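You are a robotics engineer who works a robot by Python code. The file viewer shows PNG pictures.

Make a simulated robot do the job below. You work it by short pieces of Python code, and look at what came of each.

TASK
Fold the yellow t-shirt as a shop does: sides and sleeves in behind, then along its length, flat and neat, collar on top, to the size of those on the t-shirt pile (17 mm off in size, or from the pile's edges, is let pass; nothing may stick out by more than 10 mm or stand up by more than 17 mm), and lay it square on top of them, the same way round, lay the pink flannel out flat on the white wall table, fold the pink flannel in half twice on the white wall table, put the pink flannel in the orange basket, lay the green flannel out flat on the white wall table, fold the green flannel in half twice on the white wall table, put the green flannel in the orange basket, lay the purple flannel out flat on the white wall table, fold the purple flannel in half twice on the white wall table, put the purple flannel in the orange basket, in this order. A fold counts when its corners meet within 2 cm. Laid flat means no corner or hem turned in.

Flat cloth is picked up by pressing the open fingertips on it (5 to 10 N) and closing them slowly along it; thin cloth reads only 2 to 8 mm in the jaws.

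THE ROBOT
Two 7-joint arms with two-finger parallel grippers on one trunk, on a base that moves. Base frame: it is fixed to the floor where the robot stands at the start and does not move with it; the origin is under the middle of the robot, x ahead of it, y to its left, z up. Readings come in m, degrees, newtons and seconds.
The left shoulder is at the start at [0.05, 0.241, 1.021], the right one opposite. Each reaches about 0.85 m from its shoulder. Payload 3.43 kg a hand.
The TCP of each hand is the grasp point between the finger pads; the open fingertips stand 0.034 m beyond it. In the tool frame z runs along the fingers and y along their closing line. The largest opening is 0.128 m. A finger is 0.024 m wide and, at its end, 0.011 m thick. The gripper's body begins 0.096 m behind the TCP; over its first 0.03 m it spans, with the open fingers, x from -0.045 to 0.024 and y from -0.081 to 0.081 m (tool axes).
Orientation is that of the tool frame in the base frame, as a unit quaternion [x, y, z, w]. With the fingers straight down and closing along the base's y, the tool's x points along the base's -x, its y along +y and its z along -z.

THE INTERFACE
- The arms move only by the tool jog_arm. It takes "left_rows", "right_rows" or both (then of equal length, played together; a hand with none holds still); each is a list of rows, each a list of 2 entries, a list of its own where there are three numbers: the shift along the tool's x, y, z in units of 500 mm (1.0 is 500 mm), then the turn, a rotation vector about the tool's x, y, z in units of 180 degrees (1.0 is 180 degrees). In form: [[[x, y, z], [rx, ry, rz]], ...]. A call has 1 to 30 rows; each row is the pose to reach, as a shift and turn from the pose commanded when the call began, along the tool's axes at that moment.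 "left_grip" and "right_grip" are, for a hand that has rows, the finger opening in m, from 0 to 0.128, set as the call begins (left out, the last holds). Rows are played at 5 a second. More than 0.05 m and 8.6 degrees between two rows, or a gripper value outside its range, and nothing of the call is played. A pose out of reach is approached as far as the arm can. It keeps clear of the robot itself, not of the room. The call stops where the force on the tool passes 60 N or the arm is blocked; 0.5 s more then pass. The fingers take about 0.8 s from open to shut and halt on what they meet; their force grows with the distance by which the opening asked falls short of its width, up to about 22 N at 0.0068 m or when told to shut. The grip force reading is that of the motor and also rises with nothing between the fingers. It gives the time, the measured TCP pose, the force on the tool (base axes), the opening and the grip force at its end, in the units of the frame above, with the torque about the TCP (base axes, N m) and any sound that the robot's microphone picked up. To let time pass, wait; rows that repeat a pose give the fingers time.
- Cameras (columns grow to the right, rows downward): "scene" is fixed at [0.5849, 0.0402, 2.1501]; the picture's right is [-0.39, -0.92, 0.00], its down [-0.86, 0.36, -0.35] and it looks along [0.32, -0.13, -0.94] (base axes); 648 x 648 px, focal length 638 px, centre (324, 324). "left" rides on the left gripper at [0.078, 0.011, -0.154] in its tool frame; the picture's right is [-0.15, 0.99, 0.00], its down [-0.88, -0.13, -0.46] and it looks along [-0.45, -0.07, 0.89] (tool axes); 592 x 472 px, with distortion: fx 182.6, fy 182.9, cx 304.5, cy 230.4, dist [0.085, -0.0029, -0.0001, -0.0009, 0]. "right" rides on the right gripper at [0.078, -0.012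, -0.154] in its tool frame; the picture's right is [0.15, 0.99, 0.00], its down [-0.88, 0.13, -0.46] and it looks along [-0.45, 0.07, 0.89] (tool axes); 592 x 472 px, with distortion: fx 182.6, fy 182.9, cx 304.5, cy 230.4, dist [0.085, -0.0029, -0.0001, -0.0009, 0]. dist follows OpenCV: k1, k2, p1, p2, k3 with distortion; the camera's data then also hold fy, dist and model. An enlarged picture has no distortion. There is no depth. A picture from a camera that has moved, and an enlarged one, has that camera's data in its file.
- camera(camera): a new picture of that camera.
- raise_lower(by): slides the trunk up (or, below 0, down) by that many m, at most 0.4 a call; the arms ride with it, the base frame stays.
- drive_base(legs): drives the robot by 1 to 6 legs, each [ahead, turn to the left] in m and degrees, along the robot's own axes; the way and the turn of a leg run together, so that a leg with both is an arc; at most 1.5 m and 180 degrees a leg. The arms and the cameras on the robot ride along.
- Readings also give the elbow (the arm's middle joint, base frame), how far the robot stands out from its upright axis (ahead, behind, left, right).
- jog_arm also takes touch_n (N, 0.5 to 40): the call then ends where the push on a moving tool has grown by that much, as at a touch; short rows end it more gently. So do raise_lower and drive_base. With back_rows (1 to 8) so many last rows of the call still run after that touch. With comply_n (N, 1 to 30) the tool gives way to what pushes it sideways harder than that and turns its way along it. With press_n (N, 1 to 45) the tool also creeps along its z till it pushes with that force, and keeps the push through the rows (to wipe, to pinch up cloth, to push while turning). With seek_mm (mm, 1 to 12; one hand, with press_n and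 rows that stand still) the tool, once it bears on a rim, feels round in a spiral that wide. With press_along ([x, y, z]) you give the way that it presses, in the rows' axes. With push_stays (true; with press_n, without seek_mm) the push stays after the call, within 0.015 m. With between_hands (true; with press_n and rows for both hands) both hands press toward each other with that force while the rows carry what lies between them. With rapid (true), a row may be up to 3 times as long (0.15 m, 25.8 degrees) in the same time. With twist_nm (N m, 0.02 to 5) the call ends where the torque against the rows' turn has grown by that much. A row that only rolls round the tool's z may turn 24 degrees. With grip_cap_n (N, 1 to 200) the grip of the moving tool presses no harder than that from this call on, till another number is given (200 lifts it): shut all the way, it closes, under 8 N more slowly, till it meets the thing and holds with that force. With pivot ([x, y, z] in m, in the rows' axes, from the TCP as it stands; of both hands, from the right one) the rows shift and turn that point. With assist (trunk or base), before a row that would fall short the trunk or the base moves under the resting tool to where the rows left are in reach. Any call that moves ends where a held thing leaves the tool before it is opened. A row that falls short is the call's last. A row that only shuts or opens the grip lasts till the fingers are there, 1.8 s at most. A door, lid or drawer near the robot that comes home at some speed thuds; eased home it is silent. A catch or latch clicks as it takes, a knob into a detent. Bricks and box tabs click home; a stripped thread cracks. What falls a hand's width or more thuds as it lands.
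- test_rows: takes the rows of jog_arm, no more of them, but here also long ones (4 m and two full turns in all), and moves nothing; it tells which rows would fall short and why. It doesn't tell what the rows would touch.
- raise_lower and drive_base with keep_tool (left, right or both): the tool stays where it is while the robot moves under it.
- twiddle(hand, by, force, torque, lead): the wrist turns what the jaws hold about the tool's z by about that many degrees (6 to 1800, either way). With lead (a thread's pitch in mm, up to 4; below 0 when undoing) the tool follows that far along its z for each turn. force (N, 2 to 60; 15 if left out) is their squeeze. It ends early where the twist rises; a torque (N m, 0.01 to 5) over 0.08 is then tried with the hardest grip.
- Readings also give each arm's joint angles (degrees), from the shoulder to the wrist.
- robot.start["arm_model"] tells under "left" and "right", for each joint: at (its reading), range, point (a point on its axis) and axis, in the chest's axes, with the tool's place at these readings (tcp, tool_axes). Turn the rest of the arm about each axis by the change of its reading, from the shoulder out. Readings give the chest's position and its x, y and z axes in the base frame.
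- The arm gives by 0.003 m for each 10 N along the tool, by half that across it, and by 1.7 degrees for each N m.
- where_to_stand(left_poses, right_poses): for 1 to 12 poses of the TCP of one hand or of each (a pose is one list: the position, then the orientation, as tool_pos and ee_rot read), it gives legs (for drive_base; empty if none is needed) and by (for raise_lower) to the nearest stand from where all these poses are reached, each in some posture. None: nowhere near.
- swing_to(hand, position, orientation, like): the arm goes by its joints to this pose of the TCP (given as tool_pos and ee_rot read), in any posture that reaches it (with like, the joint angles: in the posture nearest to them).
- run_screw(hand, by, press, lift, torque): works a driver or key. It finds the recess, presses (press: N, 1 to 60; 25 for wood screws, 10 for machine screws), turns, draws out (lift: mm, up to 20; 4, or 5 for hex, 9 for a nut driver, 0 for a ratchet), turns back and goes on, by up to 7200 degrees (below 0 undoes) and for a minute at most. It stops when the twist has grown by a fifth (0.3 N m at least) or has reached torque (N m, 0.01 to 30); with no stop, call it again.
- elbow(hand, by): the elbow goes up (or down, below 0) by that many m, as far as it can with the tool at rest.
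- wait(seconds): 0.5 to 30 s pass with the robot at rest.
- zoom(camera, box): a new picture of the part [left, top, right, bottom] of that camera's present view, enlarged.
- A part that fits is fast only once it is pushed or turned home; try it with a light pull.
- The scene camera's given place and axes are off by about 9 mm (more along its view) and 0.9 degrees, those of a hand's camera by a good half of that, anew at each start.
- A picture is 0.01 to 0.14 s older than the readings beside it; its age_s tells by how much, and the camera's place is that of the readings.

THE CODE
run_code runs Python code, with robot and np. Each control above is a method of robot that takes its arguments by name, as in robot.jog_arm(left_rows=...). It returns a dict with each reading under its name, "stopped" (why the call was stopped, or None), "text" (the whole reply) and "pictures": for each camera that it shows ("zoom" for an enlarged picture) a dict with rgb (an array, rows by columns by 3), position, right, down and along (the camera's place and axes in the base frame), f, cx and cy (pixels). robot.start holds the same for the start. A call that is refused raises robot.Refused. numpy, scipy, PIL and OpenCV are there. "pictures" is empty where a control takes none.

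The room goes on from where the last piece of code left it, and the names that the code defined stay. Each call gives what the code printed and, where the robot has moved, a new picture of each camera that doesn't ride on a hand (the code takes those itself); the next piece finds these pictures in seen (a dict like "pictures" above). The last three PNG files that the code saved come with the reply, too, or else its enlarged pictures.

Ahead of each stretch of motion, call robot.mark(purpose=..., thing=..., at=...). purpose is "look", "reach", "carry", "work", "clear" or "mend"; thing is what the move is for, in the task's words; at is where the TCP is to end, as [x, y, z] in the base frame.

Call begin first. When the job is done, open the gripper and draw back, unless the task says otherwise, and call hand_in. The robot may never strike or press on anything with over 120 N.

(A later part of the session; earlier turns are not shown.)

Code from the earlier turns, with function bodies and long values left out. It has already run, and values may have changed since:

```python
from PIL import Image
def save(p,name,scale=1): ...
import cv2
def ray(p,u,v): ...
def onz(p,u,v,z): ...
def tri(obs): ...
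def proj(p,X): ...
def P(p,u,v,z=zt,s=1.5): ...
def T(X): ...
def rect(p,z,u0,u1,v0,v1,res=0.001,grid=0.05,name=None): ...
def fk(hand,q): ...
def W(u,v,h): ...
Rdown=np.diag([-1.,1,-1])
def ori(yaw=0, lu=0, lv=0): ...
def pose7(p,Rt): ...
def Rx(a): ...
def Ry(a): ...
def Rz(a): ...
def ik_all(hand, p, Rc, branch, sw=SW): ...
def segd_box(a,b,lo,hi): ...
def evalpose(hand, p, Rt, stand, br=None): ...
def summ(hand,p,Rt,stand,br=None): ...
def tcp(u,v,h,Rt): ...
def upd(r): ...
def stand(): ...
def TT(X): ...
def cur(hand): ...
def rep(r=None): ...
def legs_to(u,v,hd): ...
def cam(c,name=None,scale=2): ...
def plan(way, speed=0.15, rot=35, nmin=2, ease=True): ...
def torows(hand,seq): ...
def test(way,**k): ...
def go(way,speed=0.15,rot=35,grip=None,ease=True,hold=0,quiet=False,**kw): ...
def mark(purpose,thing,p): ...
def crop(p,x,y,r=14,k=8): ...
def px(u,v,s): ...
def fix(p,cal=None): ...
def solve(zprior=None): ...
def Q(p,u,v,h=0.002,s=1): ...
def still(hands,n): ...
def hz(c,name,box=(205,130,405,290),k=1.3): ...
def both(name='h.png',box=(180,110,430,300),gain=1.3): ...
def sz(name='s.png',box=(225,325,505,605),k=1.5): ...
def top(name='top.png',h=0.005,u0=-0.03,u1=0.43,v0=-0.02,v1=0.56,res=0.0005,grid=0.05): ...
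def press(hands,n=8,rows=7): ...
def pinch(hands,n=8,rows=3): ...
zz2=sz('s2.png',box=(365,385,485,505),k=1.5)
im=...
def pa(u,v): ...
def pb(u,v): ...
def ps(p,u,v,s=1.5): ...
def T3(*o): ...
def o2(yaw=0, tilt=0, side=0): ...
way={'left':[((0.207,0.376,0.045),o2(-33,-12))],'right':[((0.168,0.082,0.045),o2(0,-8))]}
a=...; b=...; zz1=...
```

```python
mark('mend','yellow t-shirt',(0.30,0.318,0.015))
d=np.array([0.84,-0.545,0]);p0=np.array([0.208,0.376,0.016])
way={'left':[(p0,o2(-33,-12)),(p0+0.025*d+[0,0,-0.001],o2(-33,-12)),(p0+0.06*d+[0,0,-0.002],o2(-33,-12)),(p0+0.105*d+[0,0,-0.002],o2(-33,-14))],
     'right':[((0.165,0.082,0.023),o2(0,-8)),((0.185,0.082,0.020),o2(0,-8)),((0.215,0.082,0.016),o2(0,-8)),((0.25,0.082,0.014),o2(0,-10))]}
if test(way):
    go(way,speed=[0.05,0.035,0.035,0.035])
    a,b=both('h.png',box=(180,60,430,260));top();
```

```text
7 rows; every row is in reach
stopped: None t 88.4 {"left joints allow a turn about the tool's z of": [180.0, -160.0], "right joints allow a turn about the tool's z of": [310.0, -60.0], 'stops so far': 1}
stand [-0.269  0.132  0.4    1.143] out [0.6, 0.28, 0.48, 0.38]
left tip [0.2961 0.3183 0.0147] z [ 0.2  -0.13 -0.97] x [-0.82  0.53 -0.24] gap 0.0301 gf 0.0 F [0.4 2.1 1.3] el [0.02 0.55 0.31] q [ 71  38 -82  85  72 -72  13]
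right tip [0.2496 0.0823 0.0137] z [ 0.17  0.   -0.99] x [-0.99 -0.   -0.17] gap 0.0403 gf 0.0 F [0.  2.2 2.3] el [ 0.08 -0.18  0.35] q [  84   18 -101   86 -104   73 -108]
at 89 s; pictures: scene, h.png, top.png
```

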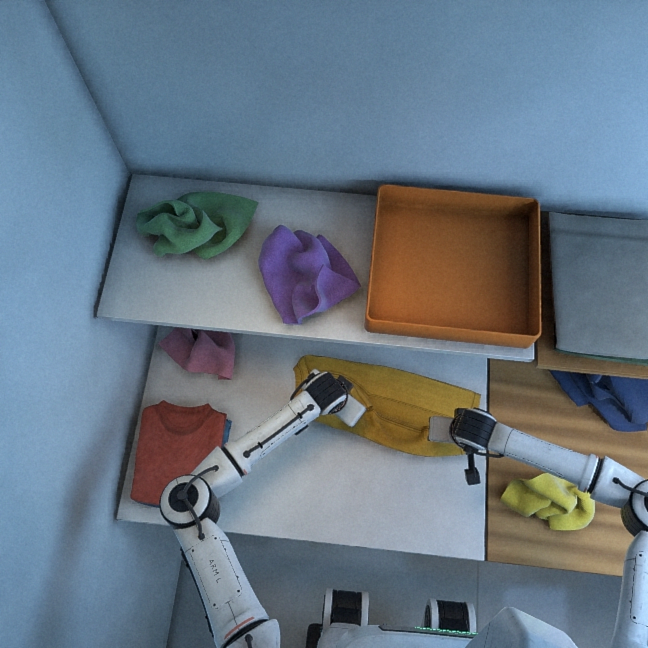

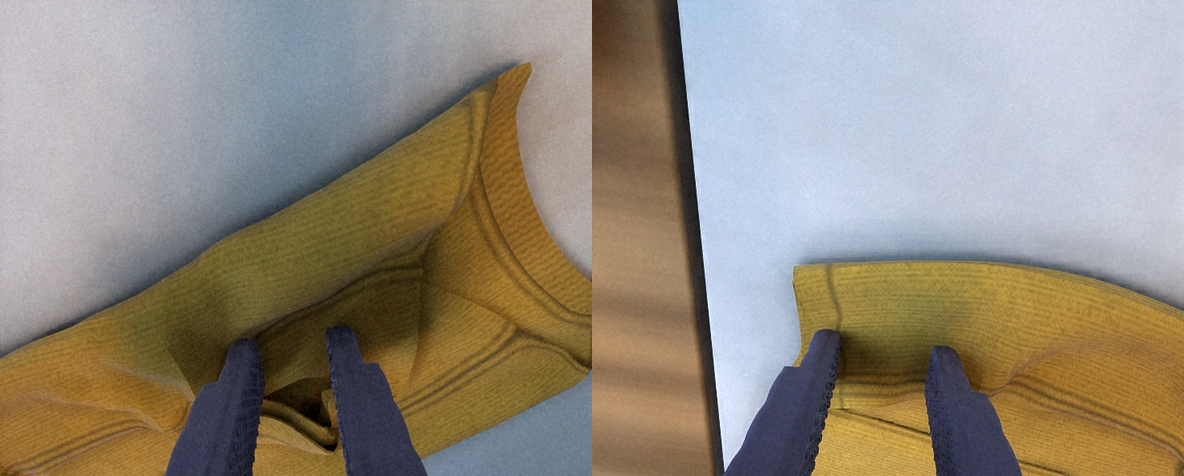

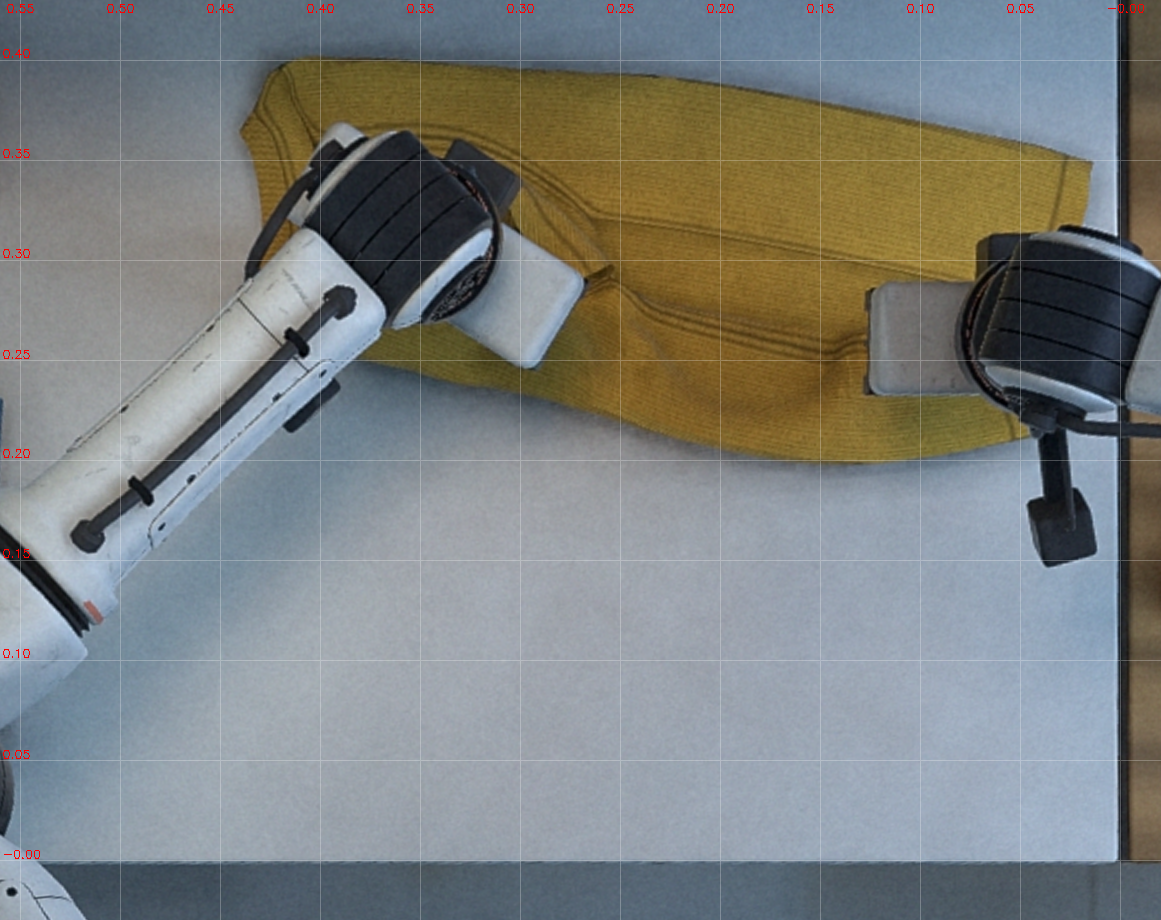

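```python
mark('mend','yellow t-shirt',(0.24,0.42,0.07))
way={'left':[((0.292,0.321,0.045),o2(-33,-16)),((0.235,0.43,0.075),ori(-90,-4,20))],'right':[((0.247,0.08,0.045),o2(0,-10)),((0.20,0.04,0.075),ori(-90,0,-10))]}
if test(way):
    go(way,speed=[0.06,0.15],rot=40)
    a,b=both('h.png',box=(150,60,460,300));tp,_=top()
```

```text
17 rows; every row is in reach
stopped: None t 92.5 {"left joints allow a turn about the tool's z of": [100.0, -240.0], "right joints allow a turn about the tool's z of": [200.0, -140.0], 'stops so far': 1}
stand [-0.269  0.132  0.4    1.144] out [0.56, 0.28, 0.57, 0.46]
left tip [0.2343 0.4304 0.0741] z [ 0.07 -0.34 -0.94] x [ 0.03  0.94 -0.34] gap 0.0301 gf 0.1 F [3.  1.  2.7] el [-0.06  0.64  0.33] q [ 70  60 -73  88  97 -77 -67]
right tip [0.2002 0.0399 0.0757] z [ 0.    0.18 -0.98] x [-0.    0.98  0.18] gap 0.0403 gf 0.1 F [-2.8  0.5 -0.3] el [ 0.05 -0.27  0.36] q [ 84  35 -91  98 -91  78 -26]
at 92 s; pictures: scene, h.png, top.png
```

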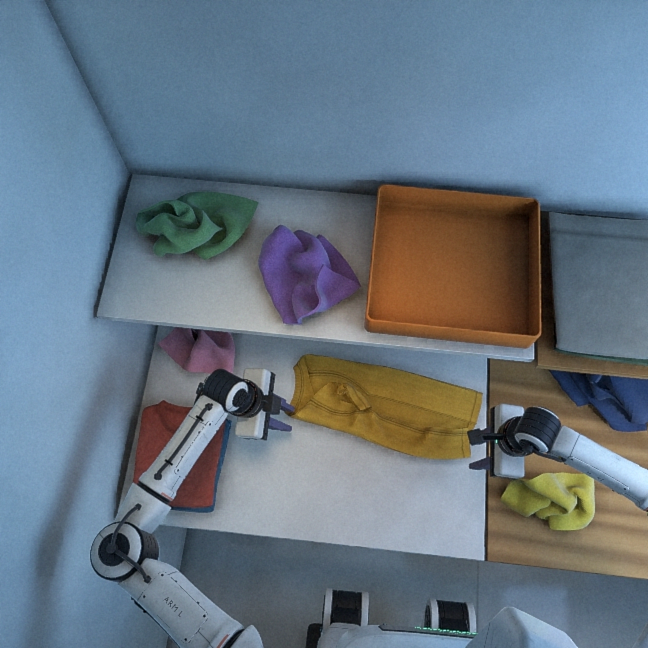

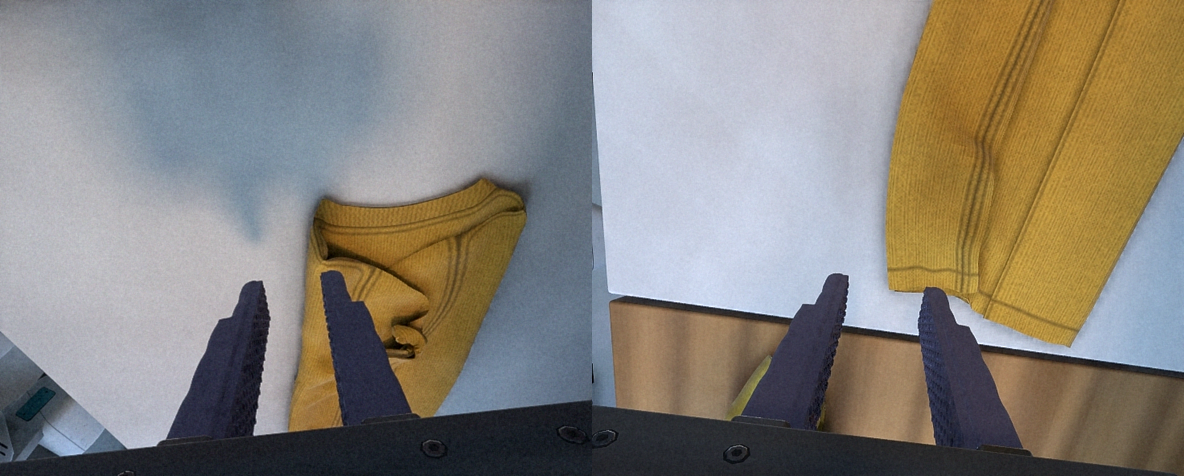

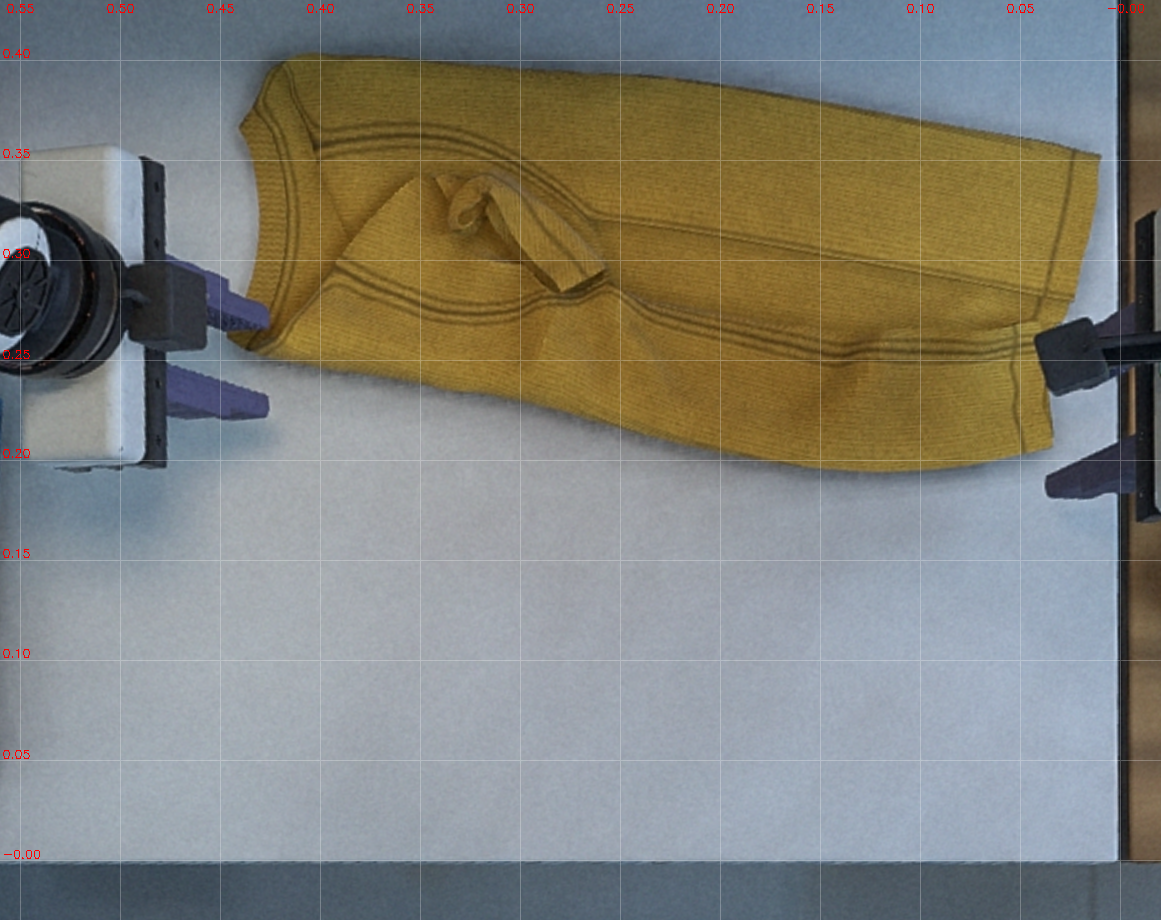

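```python
pl,pr=(0.261,0.403),(0.221,0.050)
mark('mend','yellow t-shirt',pl+(0.011,))
way={'left':[(pl+(0.04,),ori(-90,0,10)),(pl+(0.011,),ori(-90,0,8))],'right':[(pr+(0.04,),ori(-90)),(pr+(0.010,),ori(-90))]}
if test(way):
    go(way,speed=[0.08,0.04],grip={'left':0.037,'right':0.039},quiet=True)
    both('h0.png',box=(230,130,385,255),gain=1.5)
    r=upd(robot.jog_arm(**still(['left','right'],7),left_grip=0.0,right_grip=0.0,grip_cap_n=25));rep(r)
    both('h.png',box=(230,130,385,255),gain=1.5)
```

```text
5 rows; every row is in reach
stopped: None t 98.7 {'left_mean force': [3.08, 0.35, 3.5], 'right_mean force': [-0.06, 0.81, 1.03], "left joints allow a turn about the tool's z of": [110.0, -230.0], "right joints allow a turn about the tool's z of": [200.0, -140.0], 'stops so far': 1}
stand [-0.269  0.132  0.4    1.144] out [0.6, 0.28, 0.51, 0.4]
left tip [0.2619 0.4032 0.0112] z [ 0.   -0.14 -0.99] x [-0.    0.99 -0.14] gap 0.0041 gf 21.9 F [2.5 1.7 3.6] el [-0.    0.58  0.32] q [ 72  45 -82  78  86 -79 -59]
right tip [0.2206 0.0493 0.0103] z [-0.01 -0.01 -1.  ] x [-0.    1.   -0.01] gap 0.0038 gf 21.9 F [-0.5 -0.3  0.2] el [ 0.08 -0.21  0.34] q [ 81  22 -97  85 -97  80 -26]
at 99 s; pictures: scene, h0.png, h.png
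```

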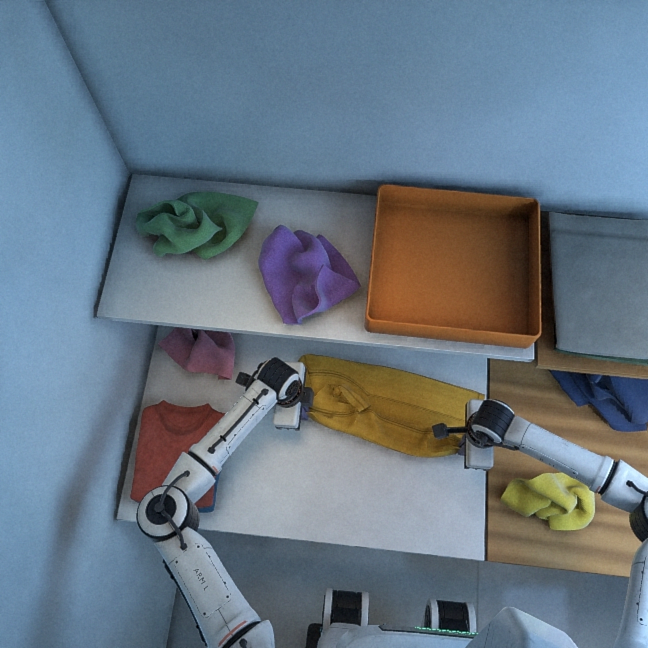

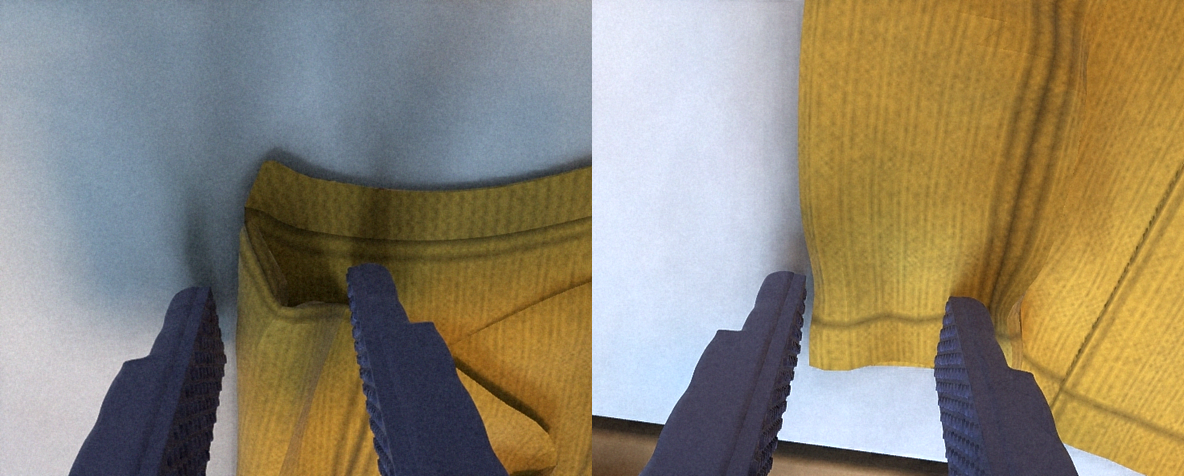

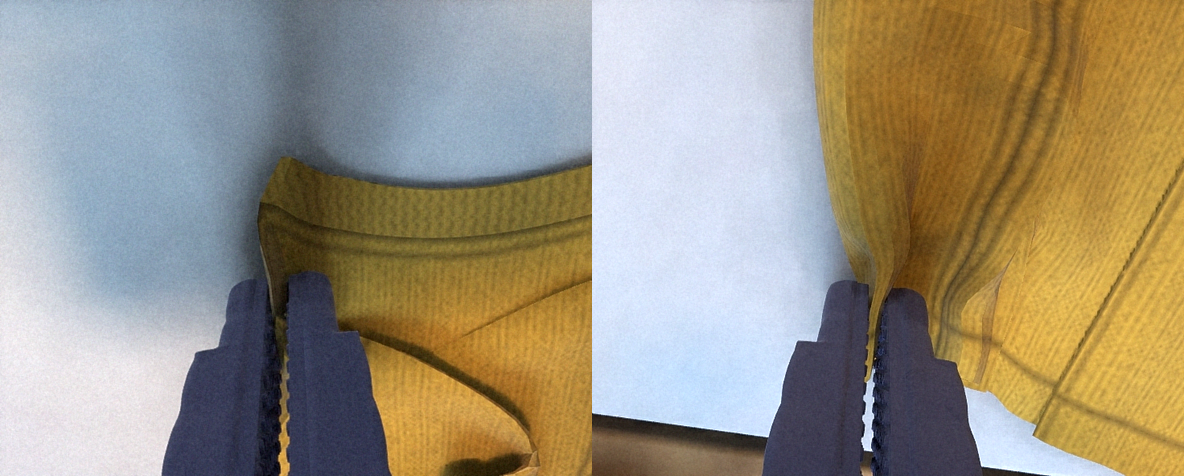

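```python
mark('mend','yellow t-shirt',(0.22,0.445,0.37))
way={'left':[((0.255,0.42,0.05),ori(-90,-8,8)),((0.235,0.44,0.2),ori(-90,-22,8)),((0.22,0.44,0.37),ori(-90,-32,8))],
     'right':[((0.225,0.05,0.05),ori(-90,-6,0)),((0.23,0.052,0.2),ori(-90,-22,-6)),((0.22,0.052,0.37),ori(-90,-32,-8))]}
s=stand()
for h in way:
    for p,Rm in way[h]: print(summ(h,tcp(*p,Rm),Rm,s))
if test(way):
    go(way,speed=[0.06,0.11,0.11],grip_cap_n=200)
    cam('left','l.png');cam('right','r.png');sz('s.png',box=(230,310,520,600))
```

```text
sw 27..129 q@59 [ 48  46 -42  92  65 -94 -60] el [-0.04  0.59  0.25] wall(min sw) 0.21 wall 0.12 shelf 0.05
sw 42..111 q@59 [ 54  59 -32 112  73 -98 -53] el [-0.07  0.63  0.3 ] wall(min sw) 0.12 wall 0.08 shelf 0.16
sw 51..102 q@59 [  88   63  -45  111   88 -103  -49] el [-0.07  0.65  0.4 ] wall(min sw) 0.08 wall 0.06 shelf 0.29
sw 42..147 q@59 [  61   21  -63   93 -123  102  -29] el [ 0.05 -0.2   0.25] wall(min sw) 0.88 wall 0.91 shelf 0.07
sw 54..150 q@59 [  70   26  -55  112 -120  108  -22] el [ 0.06 -0.23  0.3 ] wall(min sw) 0.92 wall 0.94 shelf 0.16
sw 69..150 q@69 [  95   27  -54  110 -104  111  -17] el [ 0.07 -0.23  0.42] wall(min sw) 0.94 wall 0.94 shelf 0.21
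15 rows; every row is in reach
stopped: None t 103.4 {"left joints allow a turn about the tool's z of": [120.0, -220.0], "right joints allow a turn about the tool's z of": [180.0, -150.0], 'stops so far': 1}
stand [-0.269  0.132  0.4    1.143] out [0.5, 0.28, 0.59, 0.46]
left tip [0.22   0.4394 0.3695] z [ 0.53 -0.14 -0.84] x [ 0.07  0.99 -0.12] gap 0.0041 gf 21.9 F [ 1.7  1.6 -1.8] el [-0.09  0.65  0.42] q [102  67 -62 111  92 -96 -48]
right tip [0.22   0.0507 0.3698] z [ 0.52  0.14 -0.84] x [-0.07  0.99  0.12] gap 0.0038 gf 22.0 F [-1.3  2.3 -0.1] el [ 0.03 -0.27  0.5 ] q [115  35 -77 110 -91  93 -14]
at 104 s; pictures: scene, l.png, r.png, s.png
```

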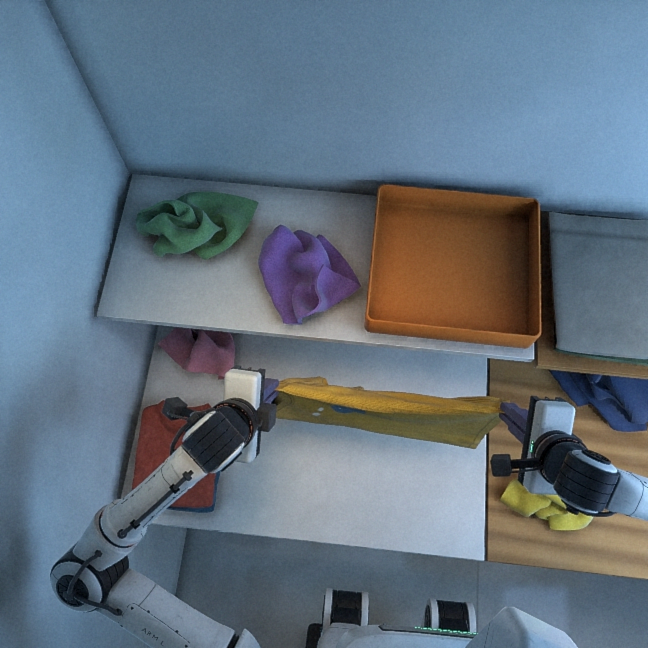

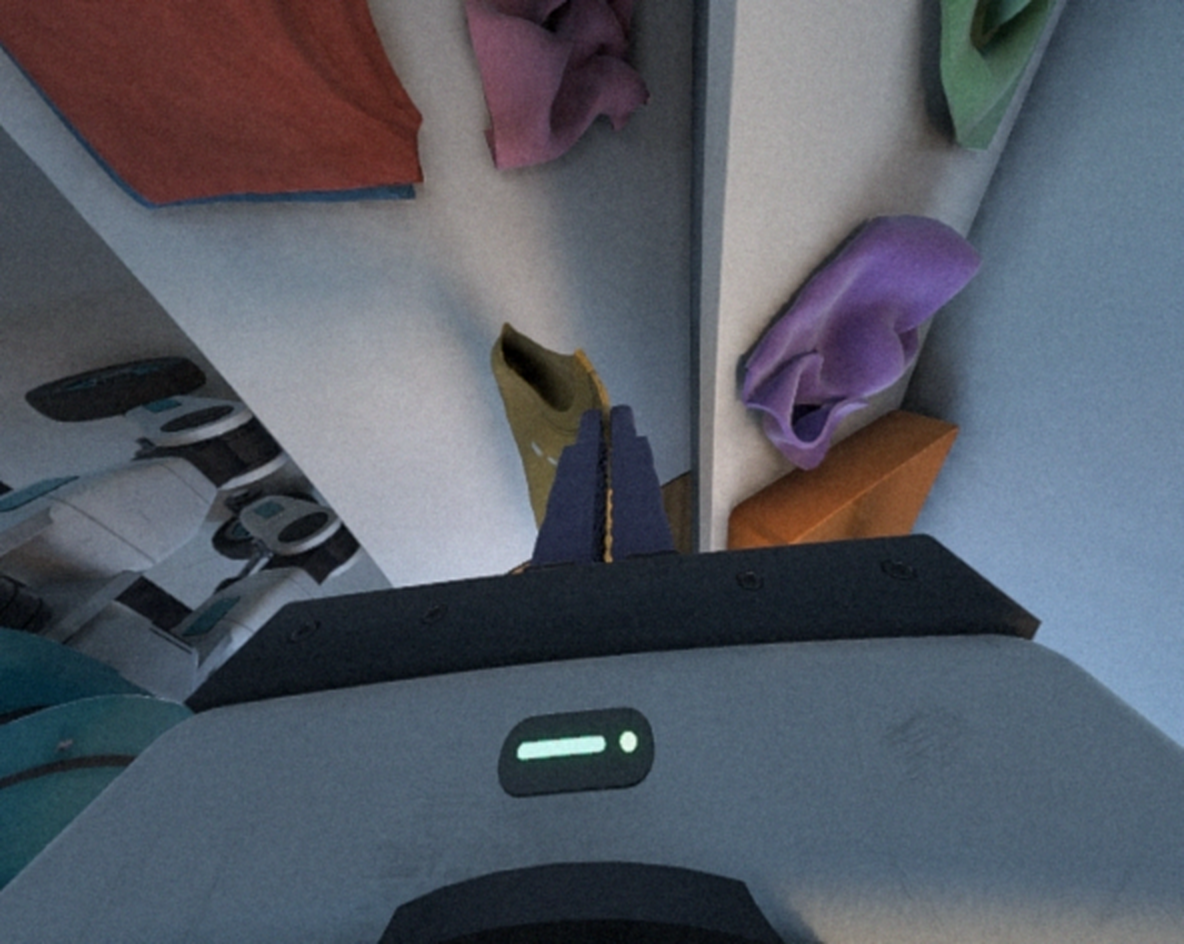

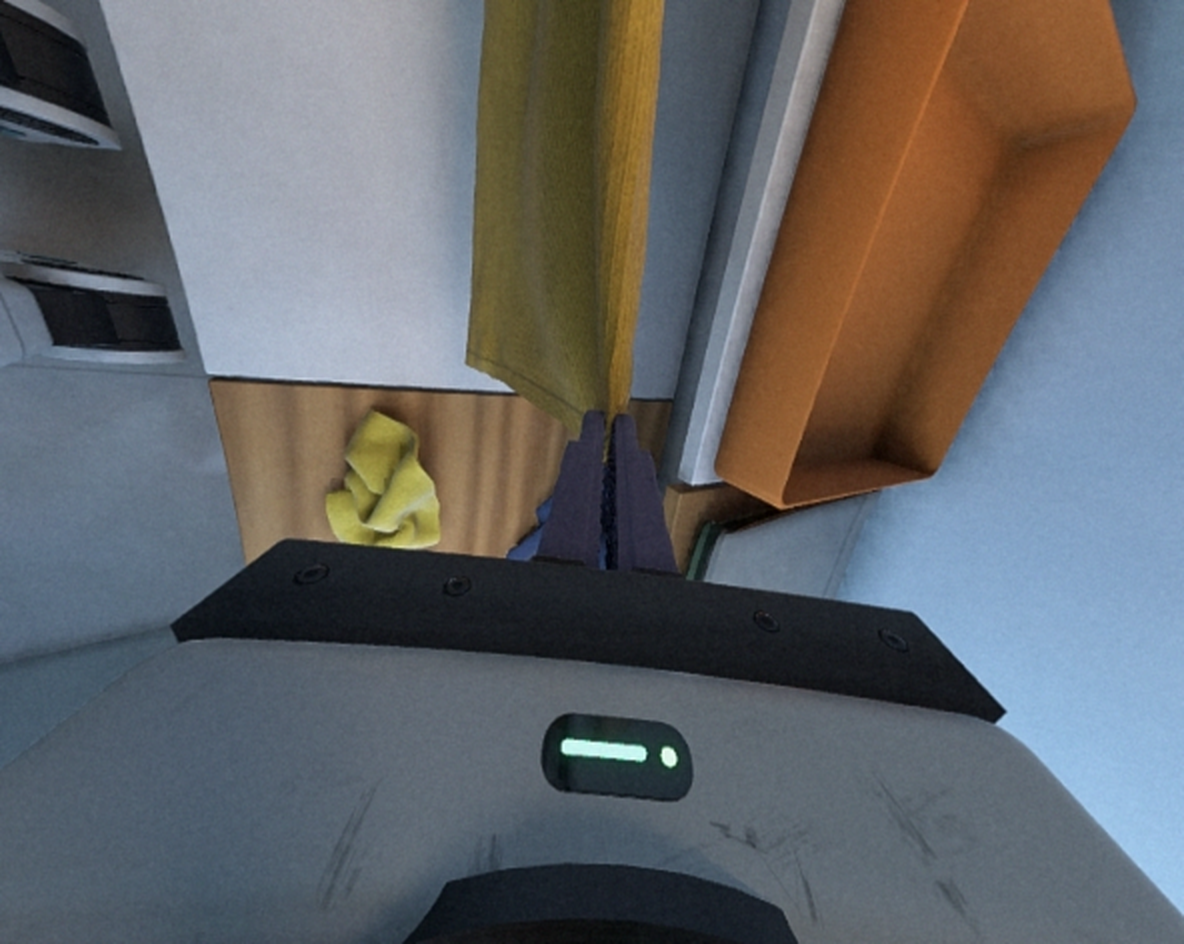

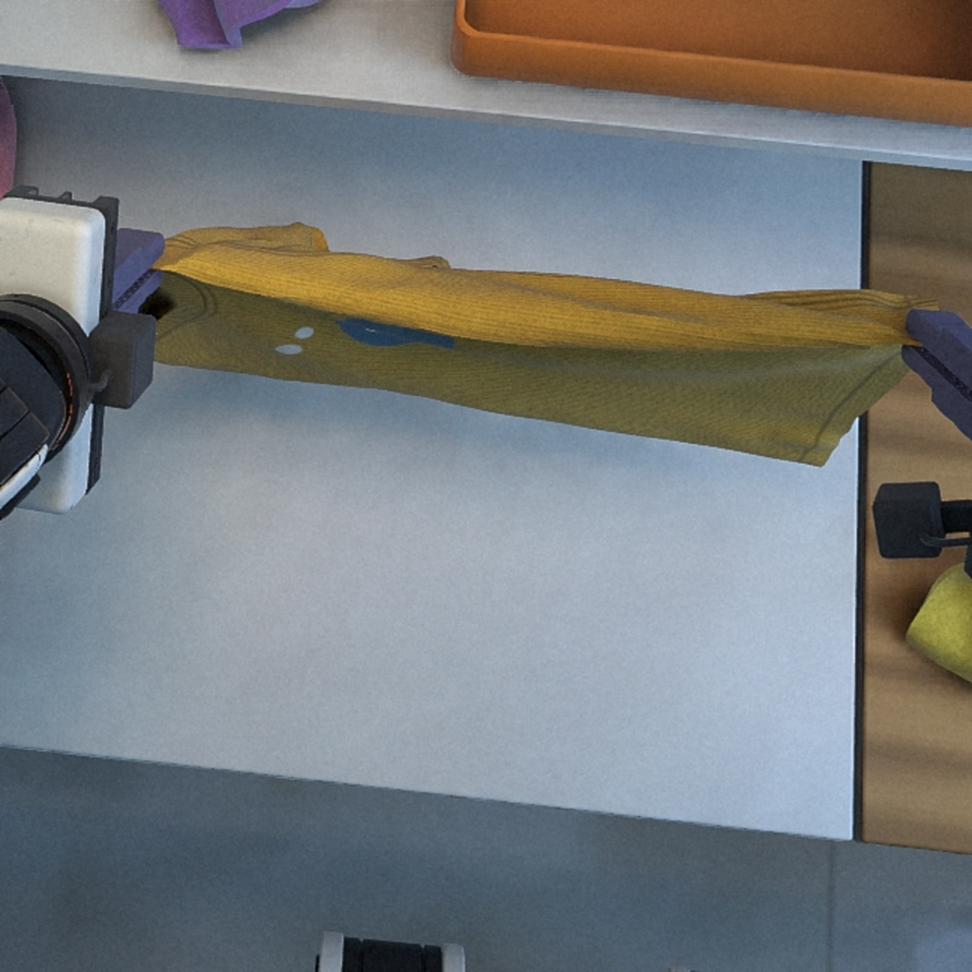

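```python
q1=sz('s1.png',box=(265,350,365,450),k=1.5)
q2=sz('s2.png',box=(420,370,520,470),k=1.5)
a=hz('left',None,box=(220,140,360,290));b=hz('right',None,box=(200,110,380,260))
im=np.hstack([a['rgb'],b['rgb']]);Image.fromarray(np.clip(im*1.6,0,255).astype(np.uint8)).save('h.png')
```

```text
at 104 s; pictures: s1.png, s2.png, h.png
```

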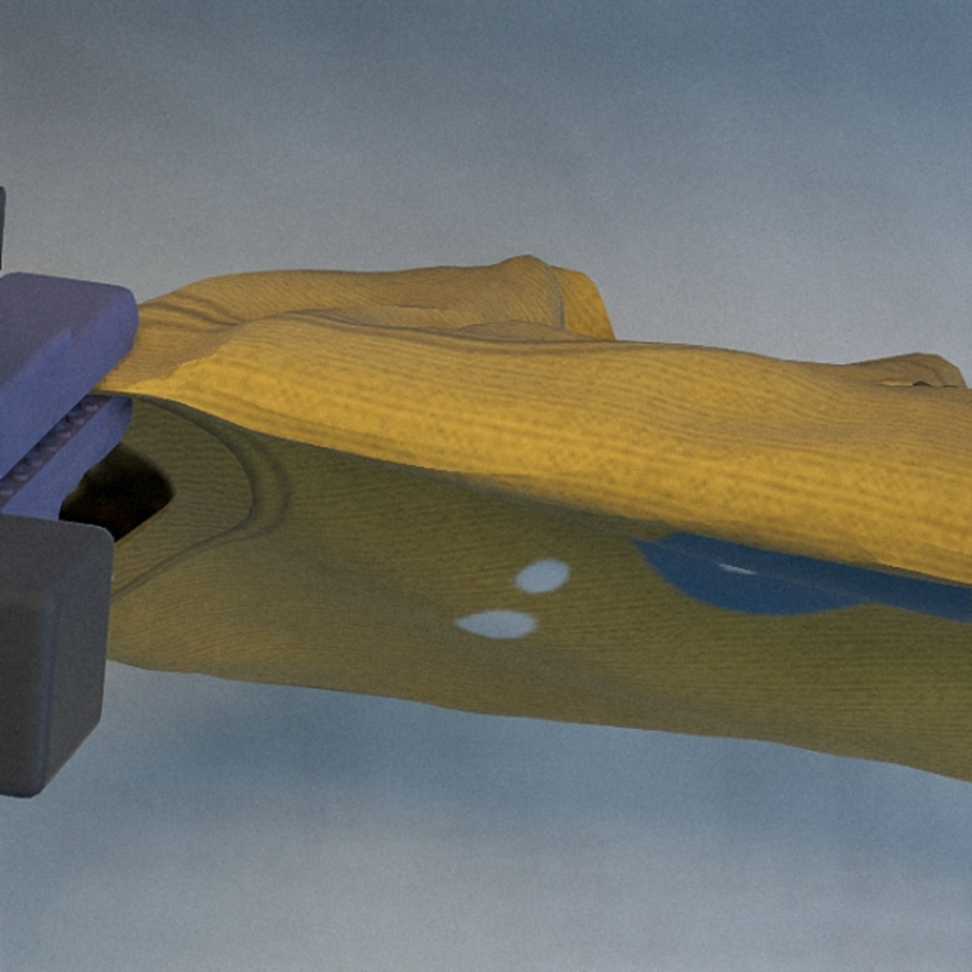

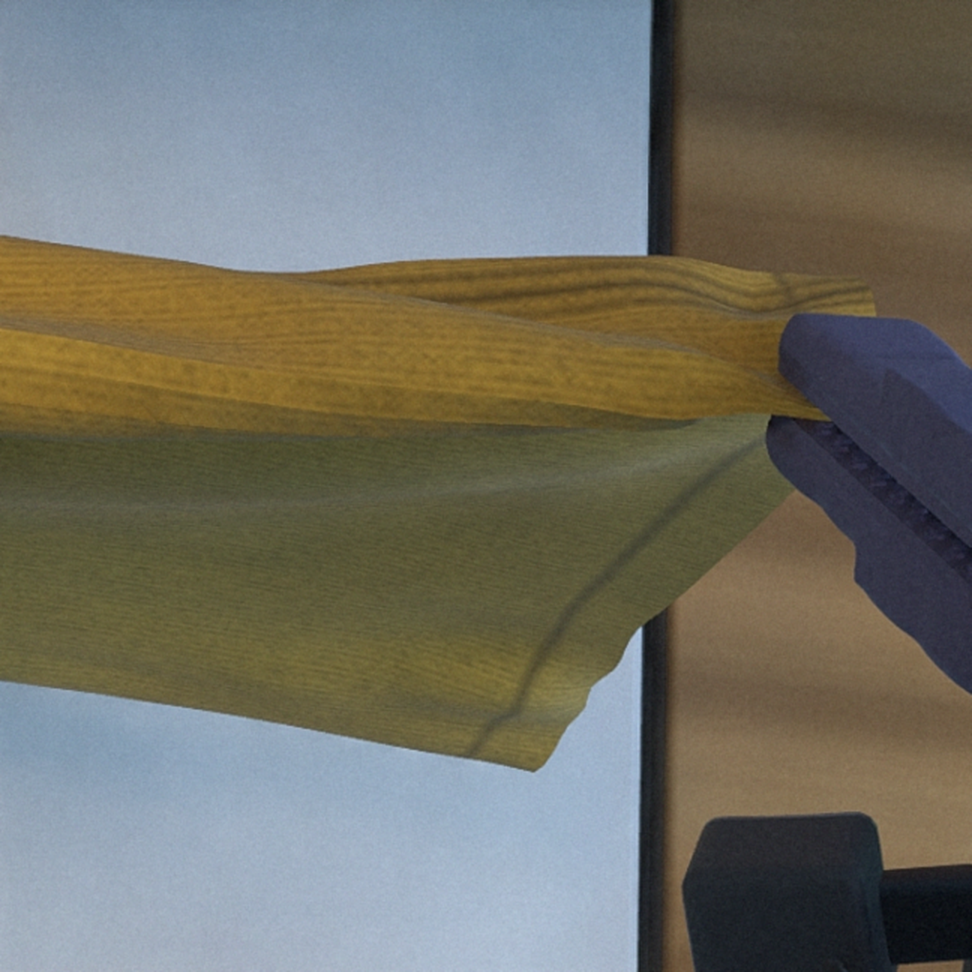

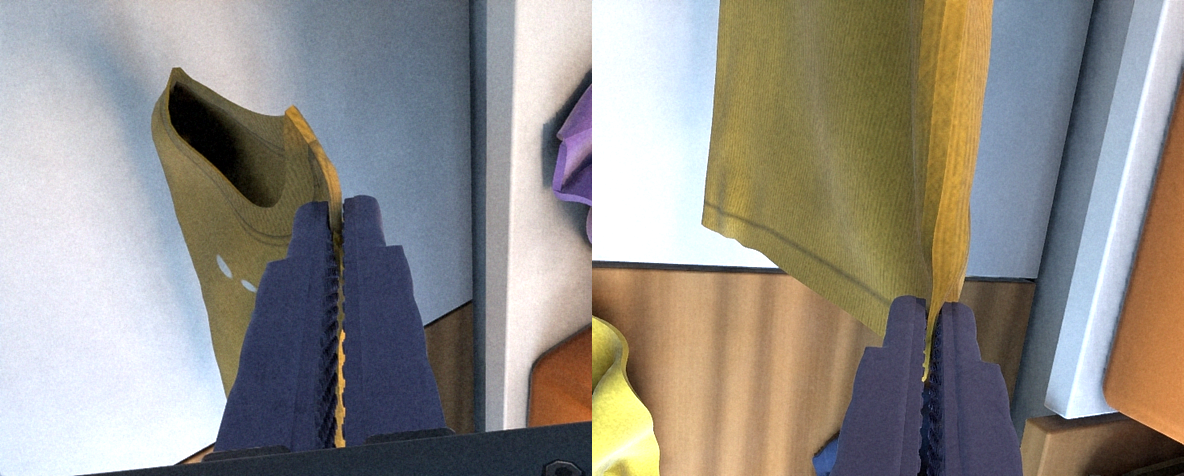

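```python
print('bottom corner',T3(ps(q2,538,770),(fix(b),111,226)))
mark('work','yellow t-shirt',(0.02,0.445,0.11))
vl,vr=0.446,0.050
pts=[((0.255,0.358),-34,8),((0.215,0.305),-28,8),((0.13,0.22),-14,8),((0.05,0.145),-2,8),((0.015,0.11),0,8)]
way={'left':[((u,vl,h),ori(-90,lu,lv)) for (u,h),lu,lv in pts],'right':[((u,vr,h),ori(-90,lu,-lv)) for (u,h),lu,lv in pts]}
s=stand()
for h in way:
    for p,Rm in way[h][-2:]: print(summ(h,tcp(*p,Rm),Rm,s))
if test(way):
    go(way,speed=0.08)
    cam('left','l.png');cam('right','r.png');top()
```

```text
bottom corner (array([0.2015, 0.0491, 0.1216]), [0.0001, 0.0001])
sw 59..90 q@59 [  19   64   -2  132   88 -113  -43] el [-0.16  0.65  0.27] wall(min sw) 0.06 wall 0.06 shelf 0.23
sw 59..90 q@59 [   2   62    9  137   84 -112  -45] el [-0.2   0.65  0.24] wall(min sw) 0.06 wall 0.06 shelf 0.25
sw 59..150 q@59 [ 62  30 -56 132 -99 112   1] el [ 0.03 -0.25  0.27] wall(min sw) 0.96 wall 0.96 shelf 0.23
sw 57..150 q@59 [  56   32  -59  137 -104  109    4] el [ 0.02 -0.26  0.24] wall(min sw) 0.96 wall 0.97 shelf 0.25
15 rows; every row is in reach
stopped: None t 109.9 {"left joints allow a turn about the tool's z of": [120.0, -210.0], "right joints allow a turn about the tool's z of": [160.0, -180.0], 'stops so far': 1}
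stand [-0.269  0.132  0.4    1.143] out [0.36, 0.28, 0.61, 0.48]
left tip [0.0142 0.4459 0.1104] z [-0.   -0.14 -0.99] x [-0.    0.99 -0.14] gap 0.004 gf 21.8 F [2.2 2.2 3.5] el [-0.21  0.68  0.39] q [ 73  91 -75 137  94 -83 -45]
right tip [0.0159 0.0508 0.109 ] z [ 0.01  0.14 -0.99] x [-0.    0.99  0.14] gap 0.0038 gf 22.3 F [ 0.1  3.1 -0.2] el [ 0.04 -0.29  0.38] q [ 90  39 -92 137 -94  81   9]
at 110 s; pictures: scene, l.png, r.png, top.png
```

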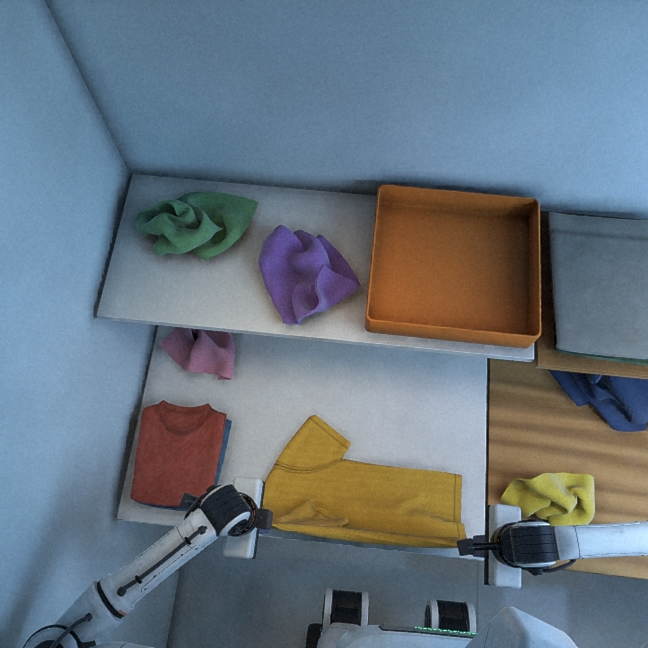

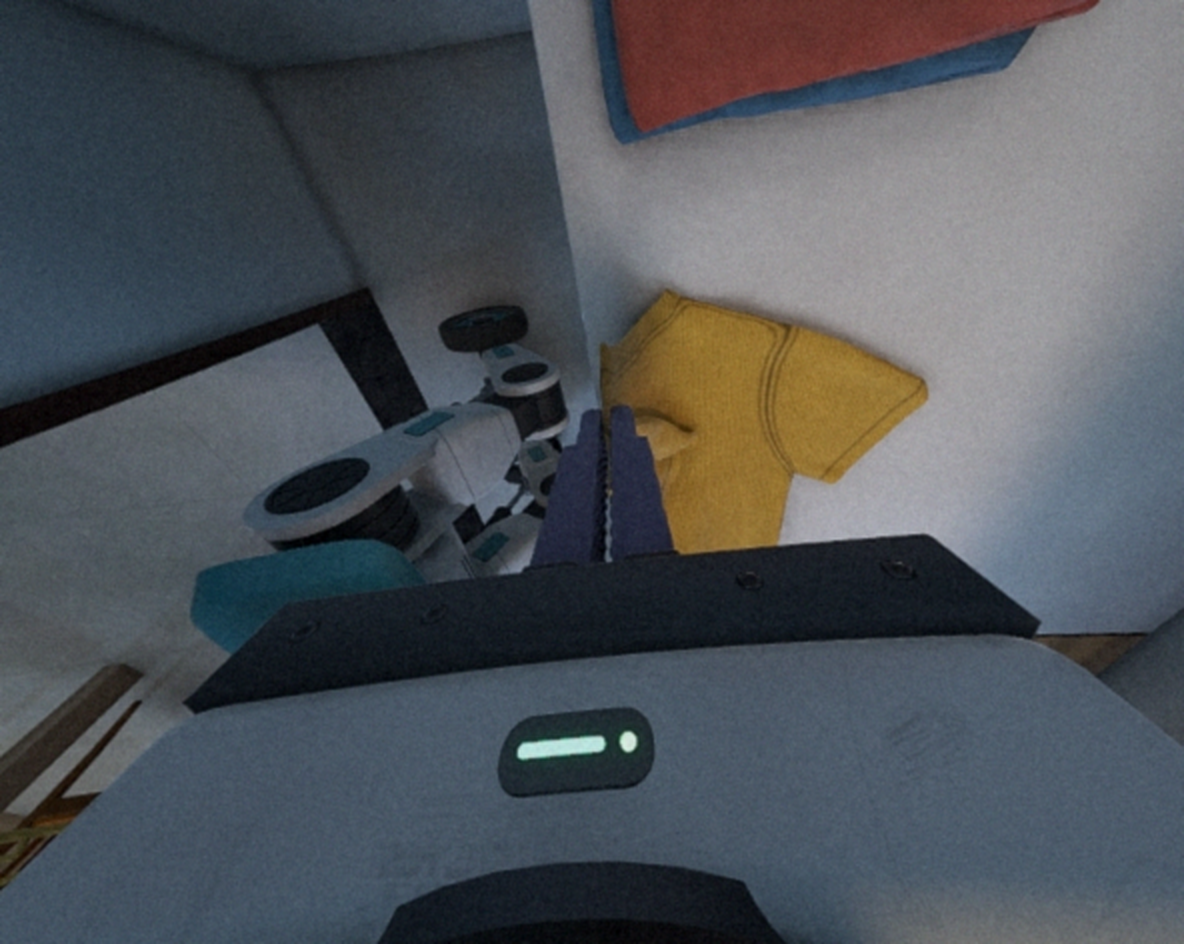

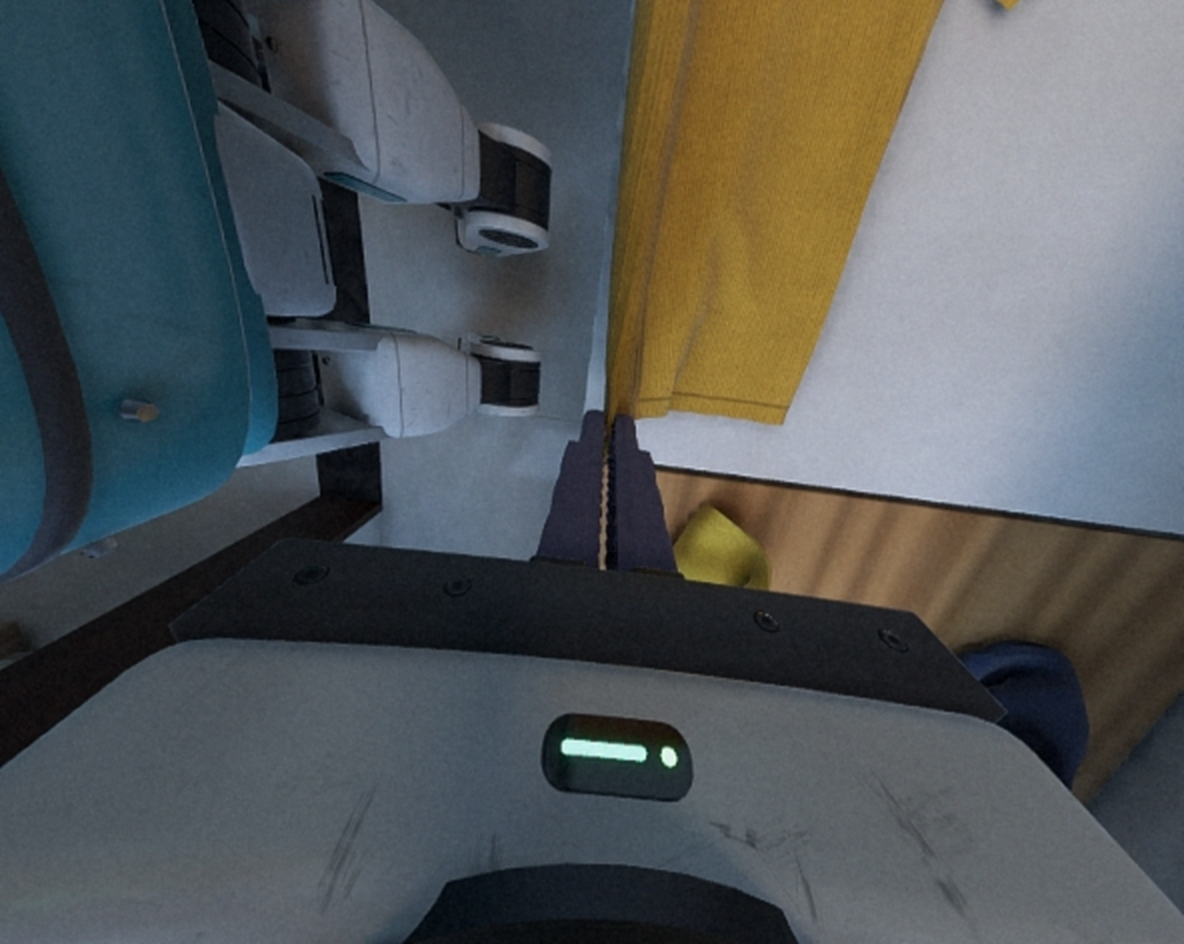

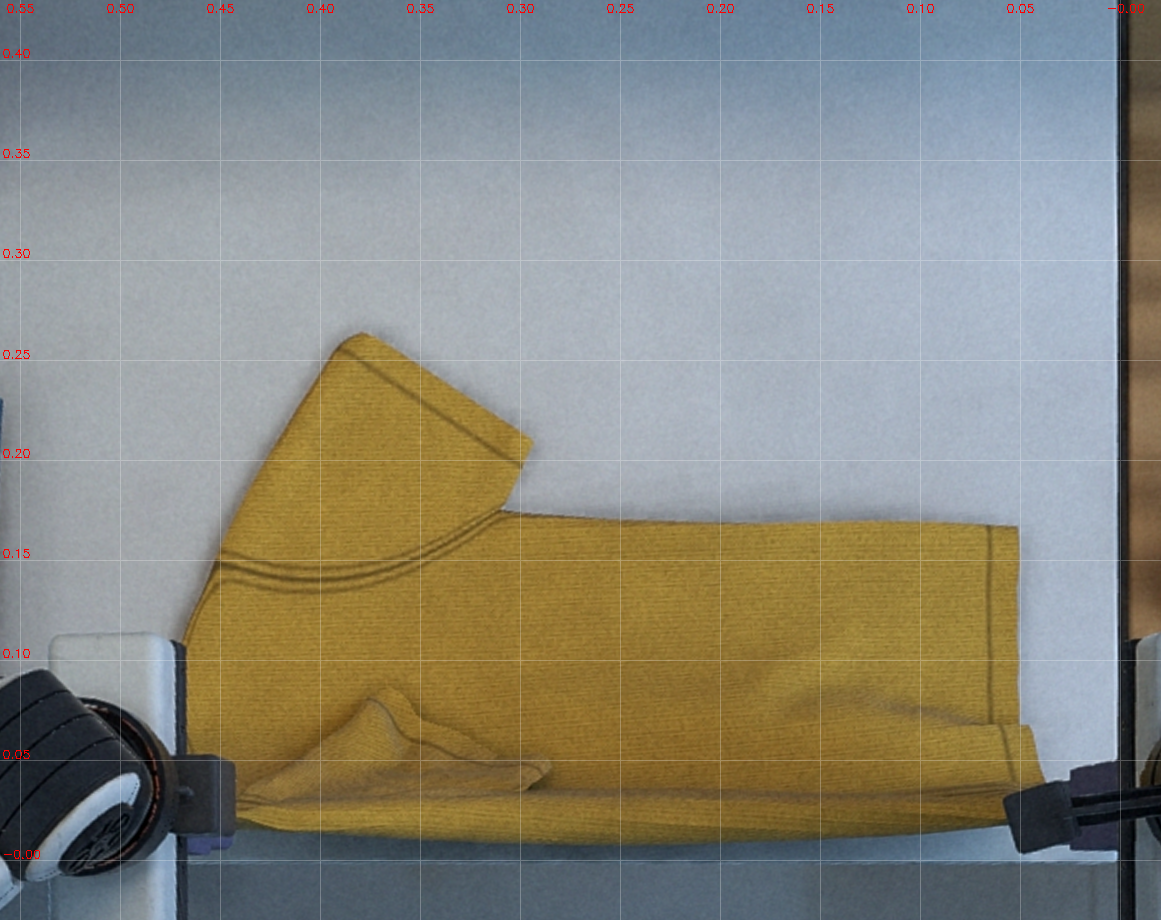

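```python
q1=sz('s1.png',box=(255,460,365,570),k=1.5)
q2=sz('s2.png',box=(380,460,490,570),k=1.5)
a=hz('left',None,box=(260,120,420,260));b=hz('right',None,box=(260,100,440,245))
im=np.hstack([a['rgb'],b['rgb']]);Image.fromarray(np.clip(im*1.4,0,255).astype(np.uint8)).save('h.png')
```

```text
at 110 s; pictures: s1.png, s2.png, h.png
```

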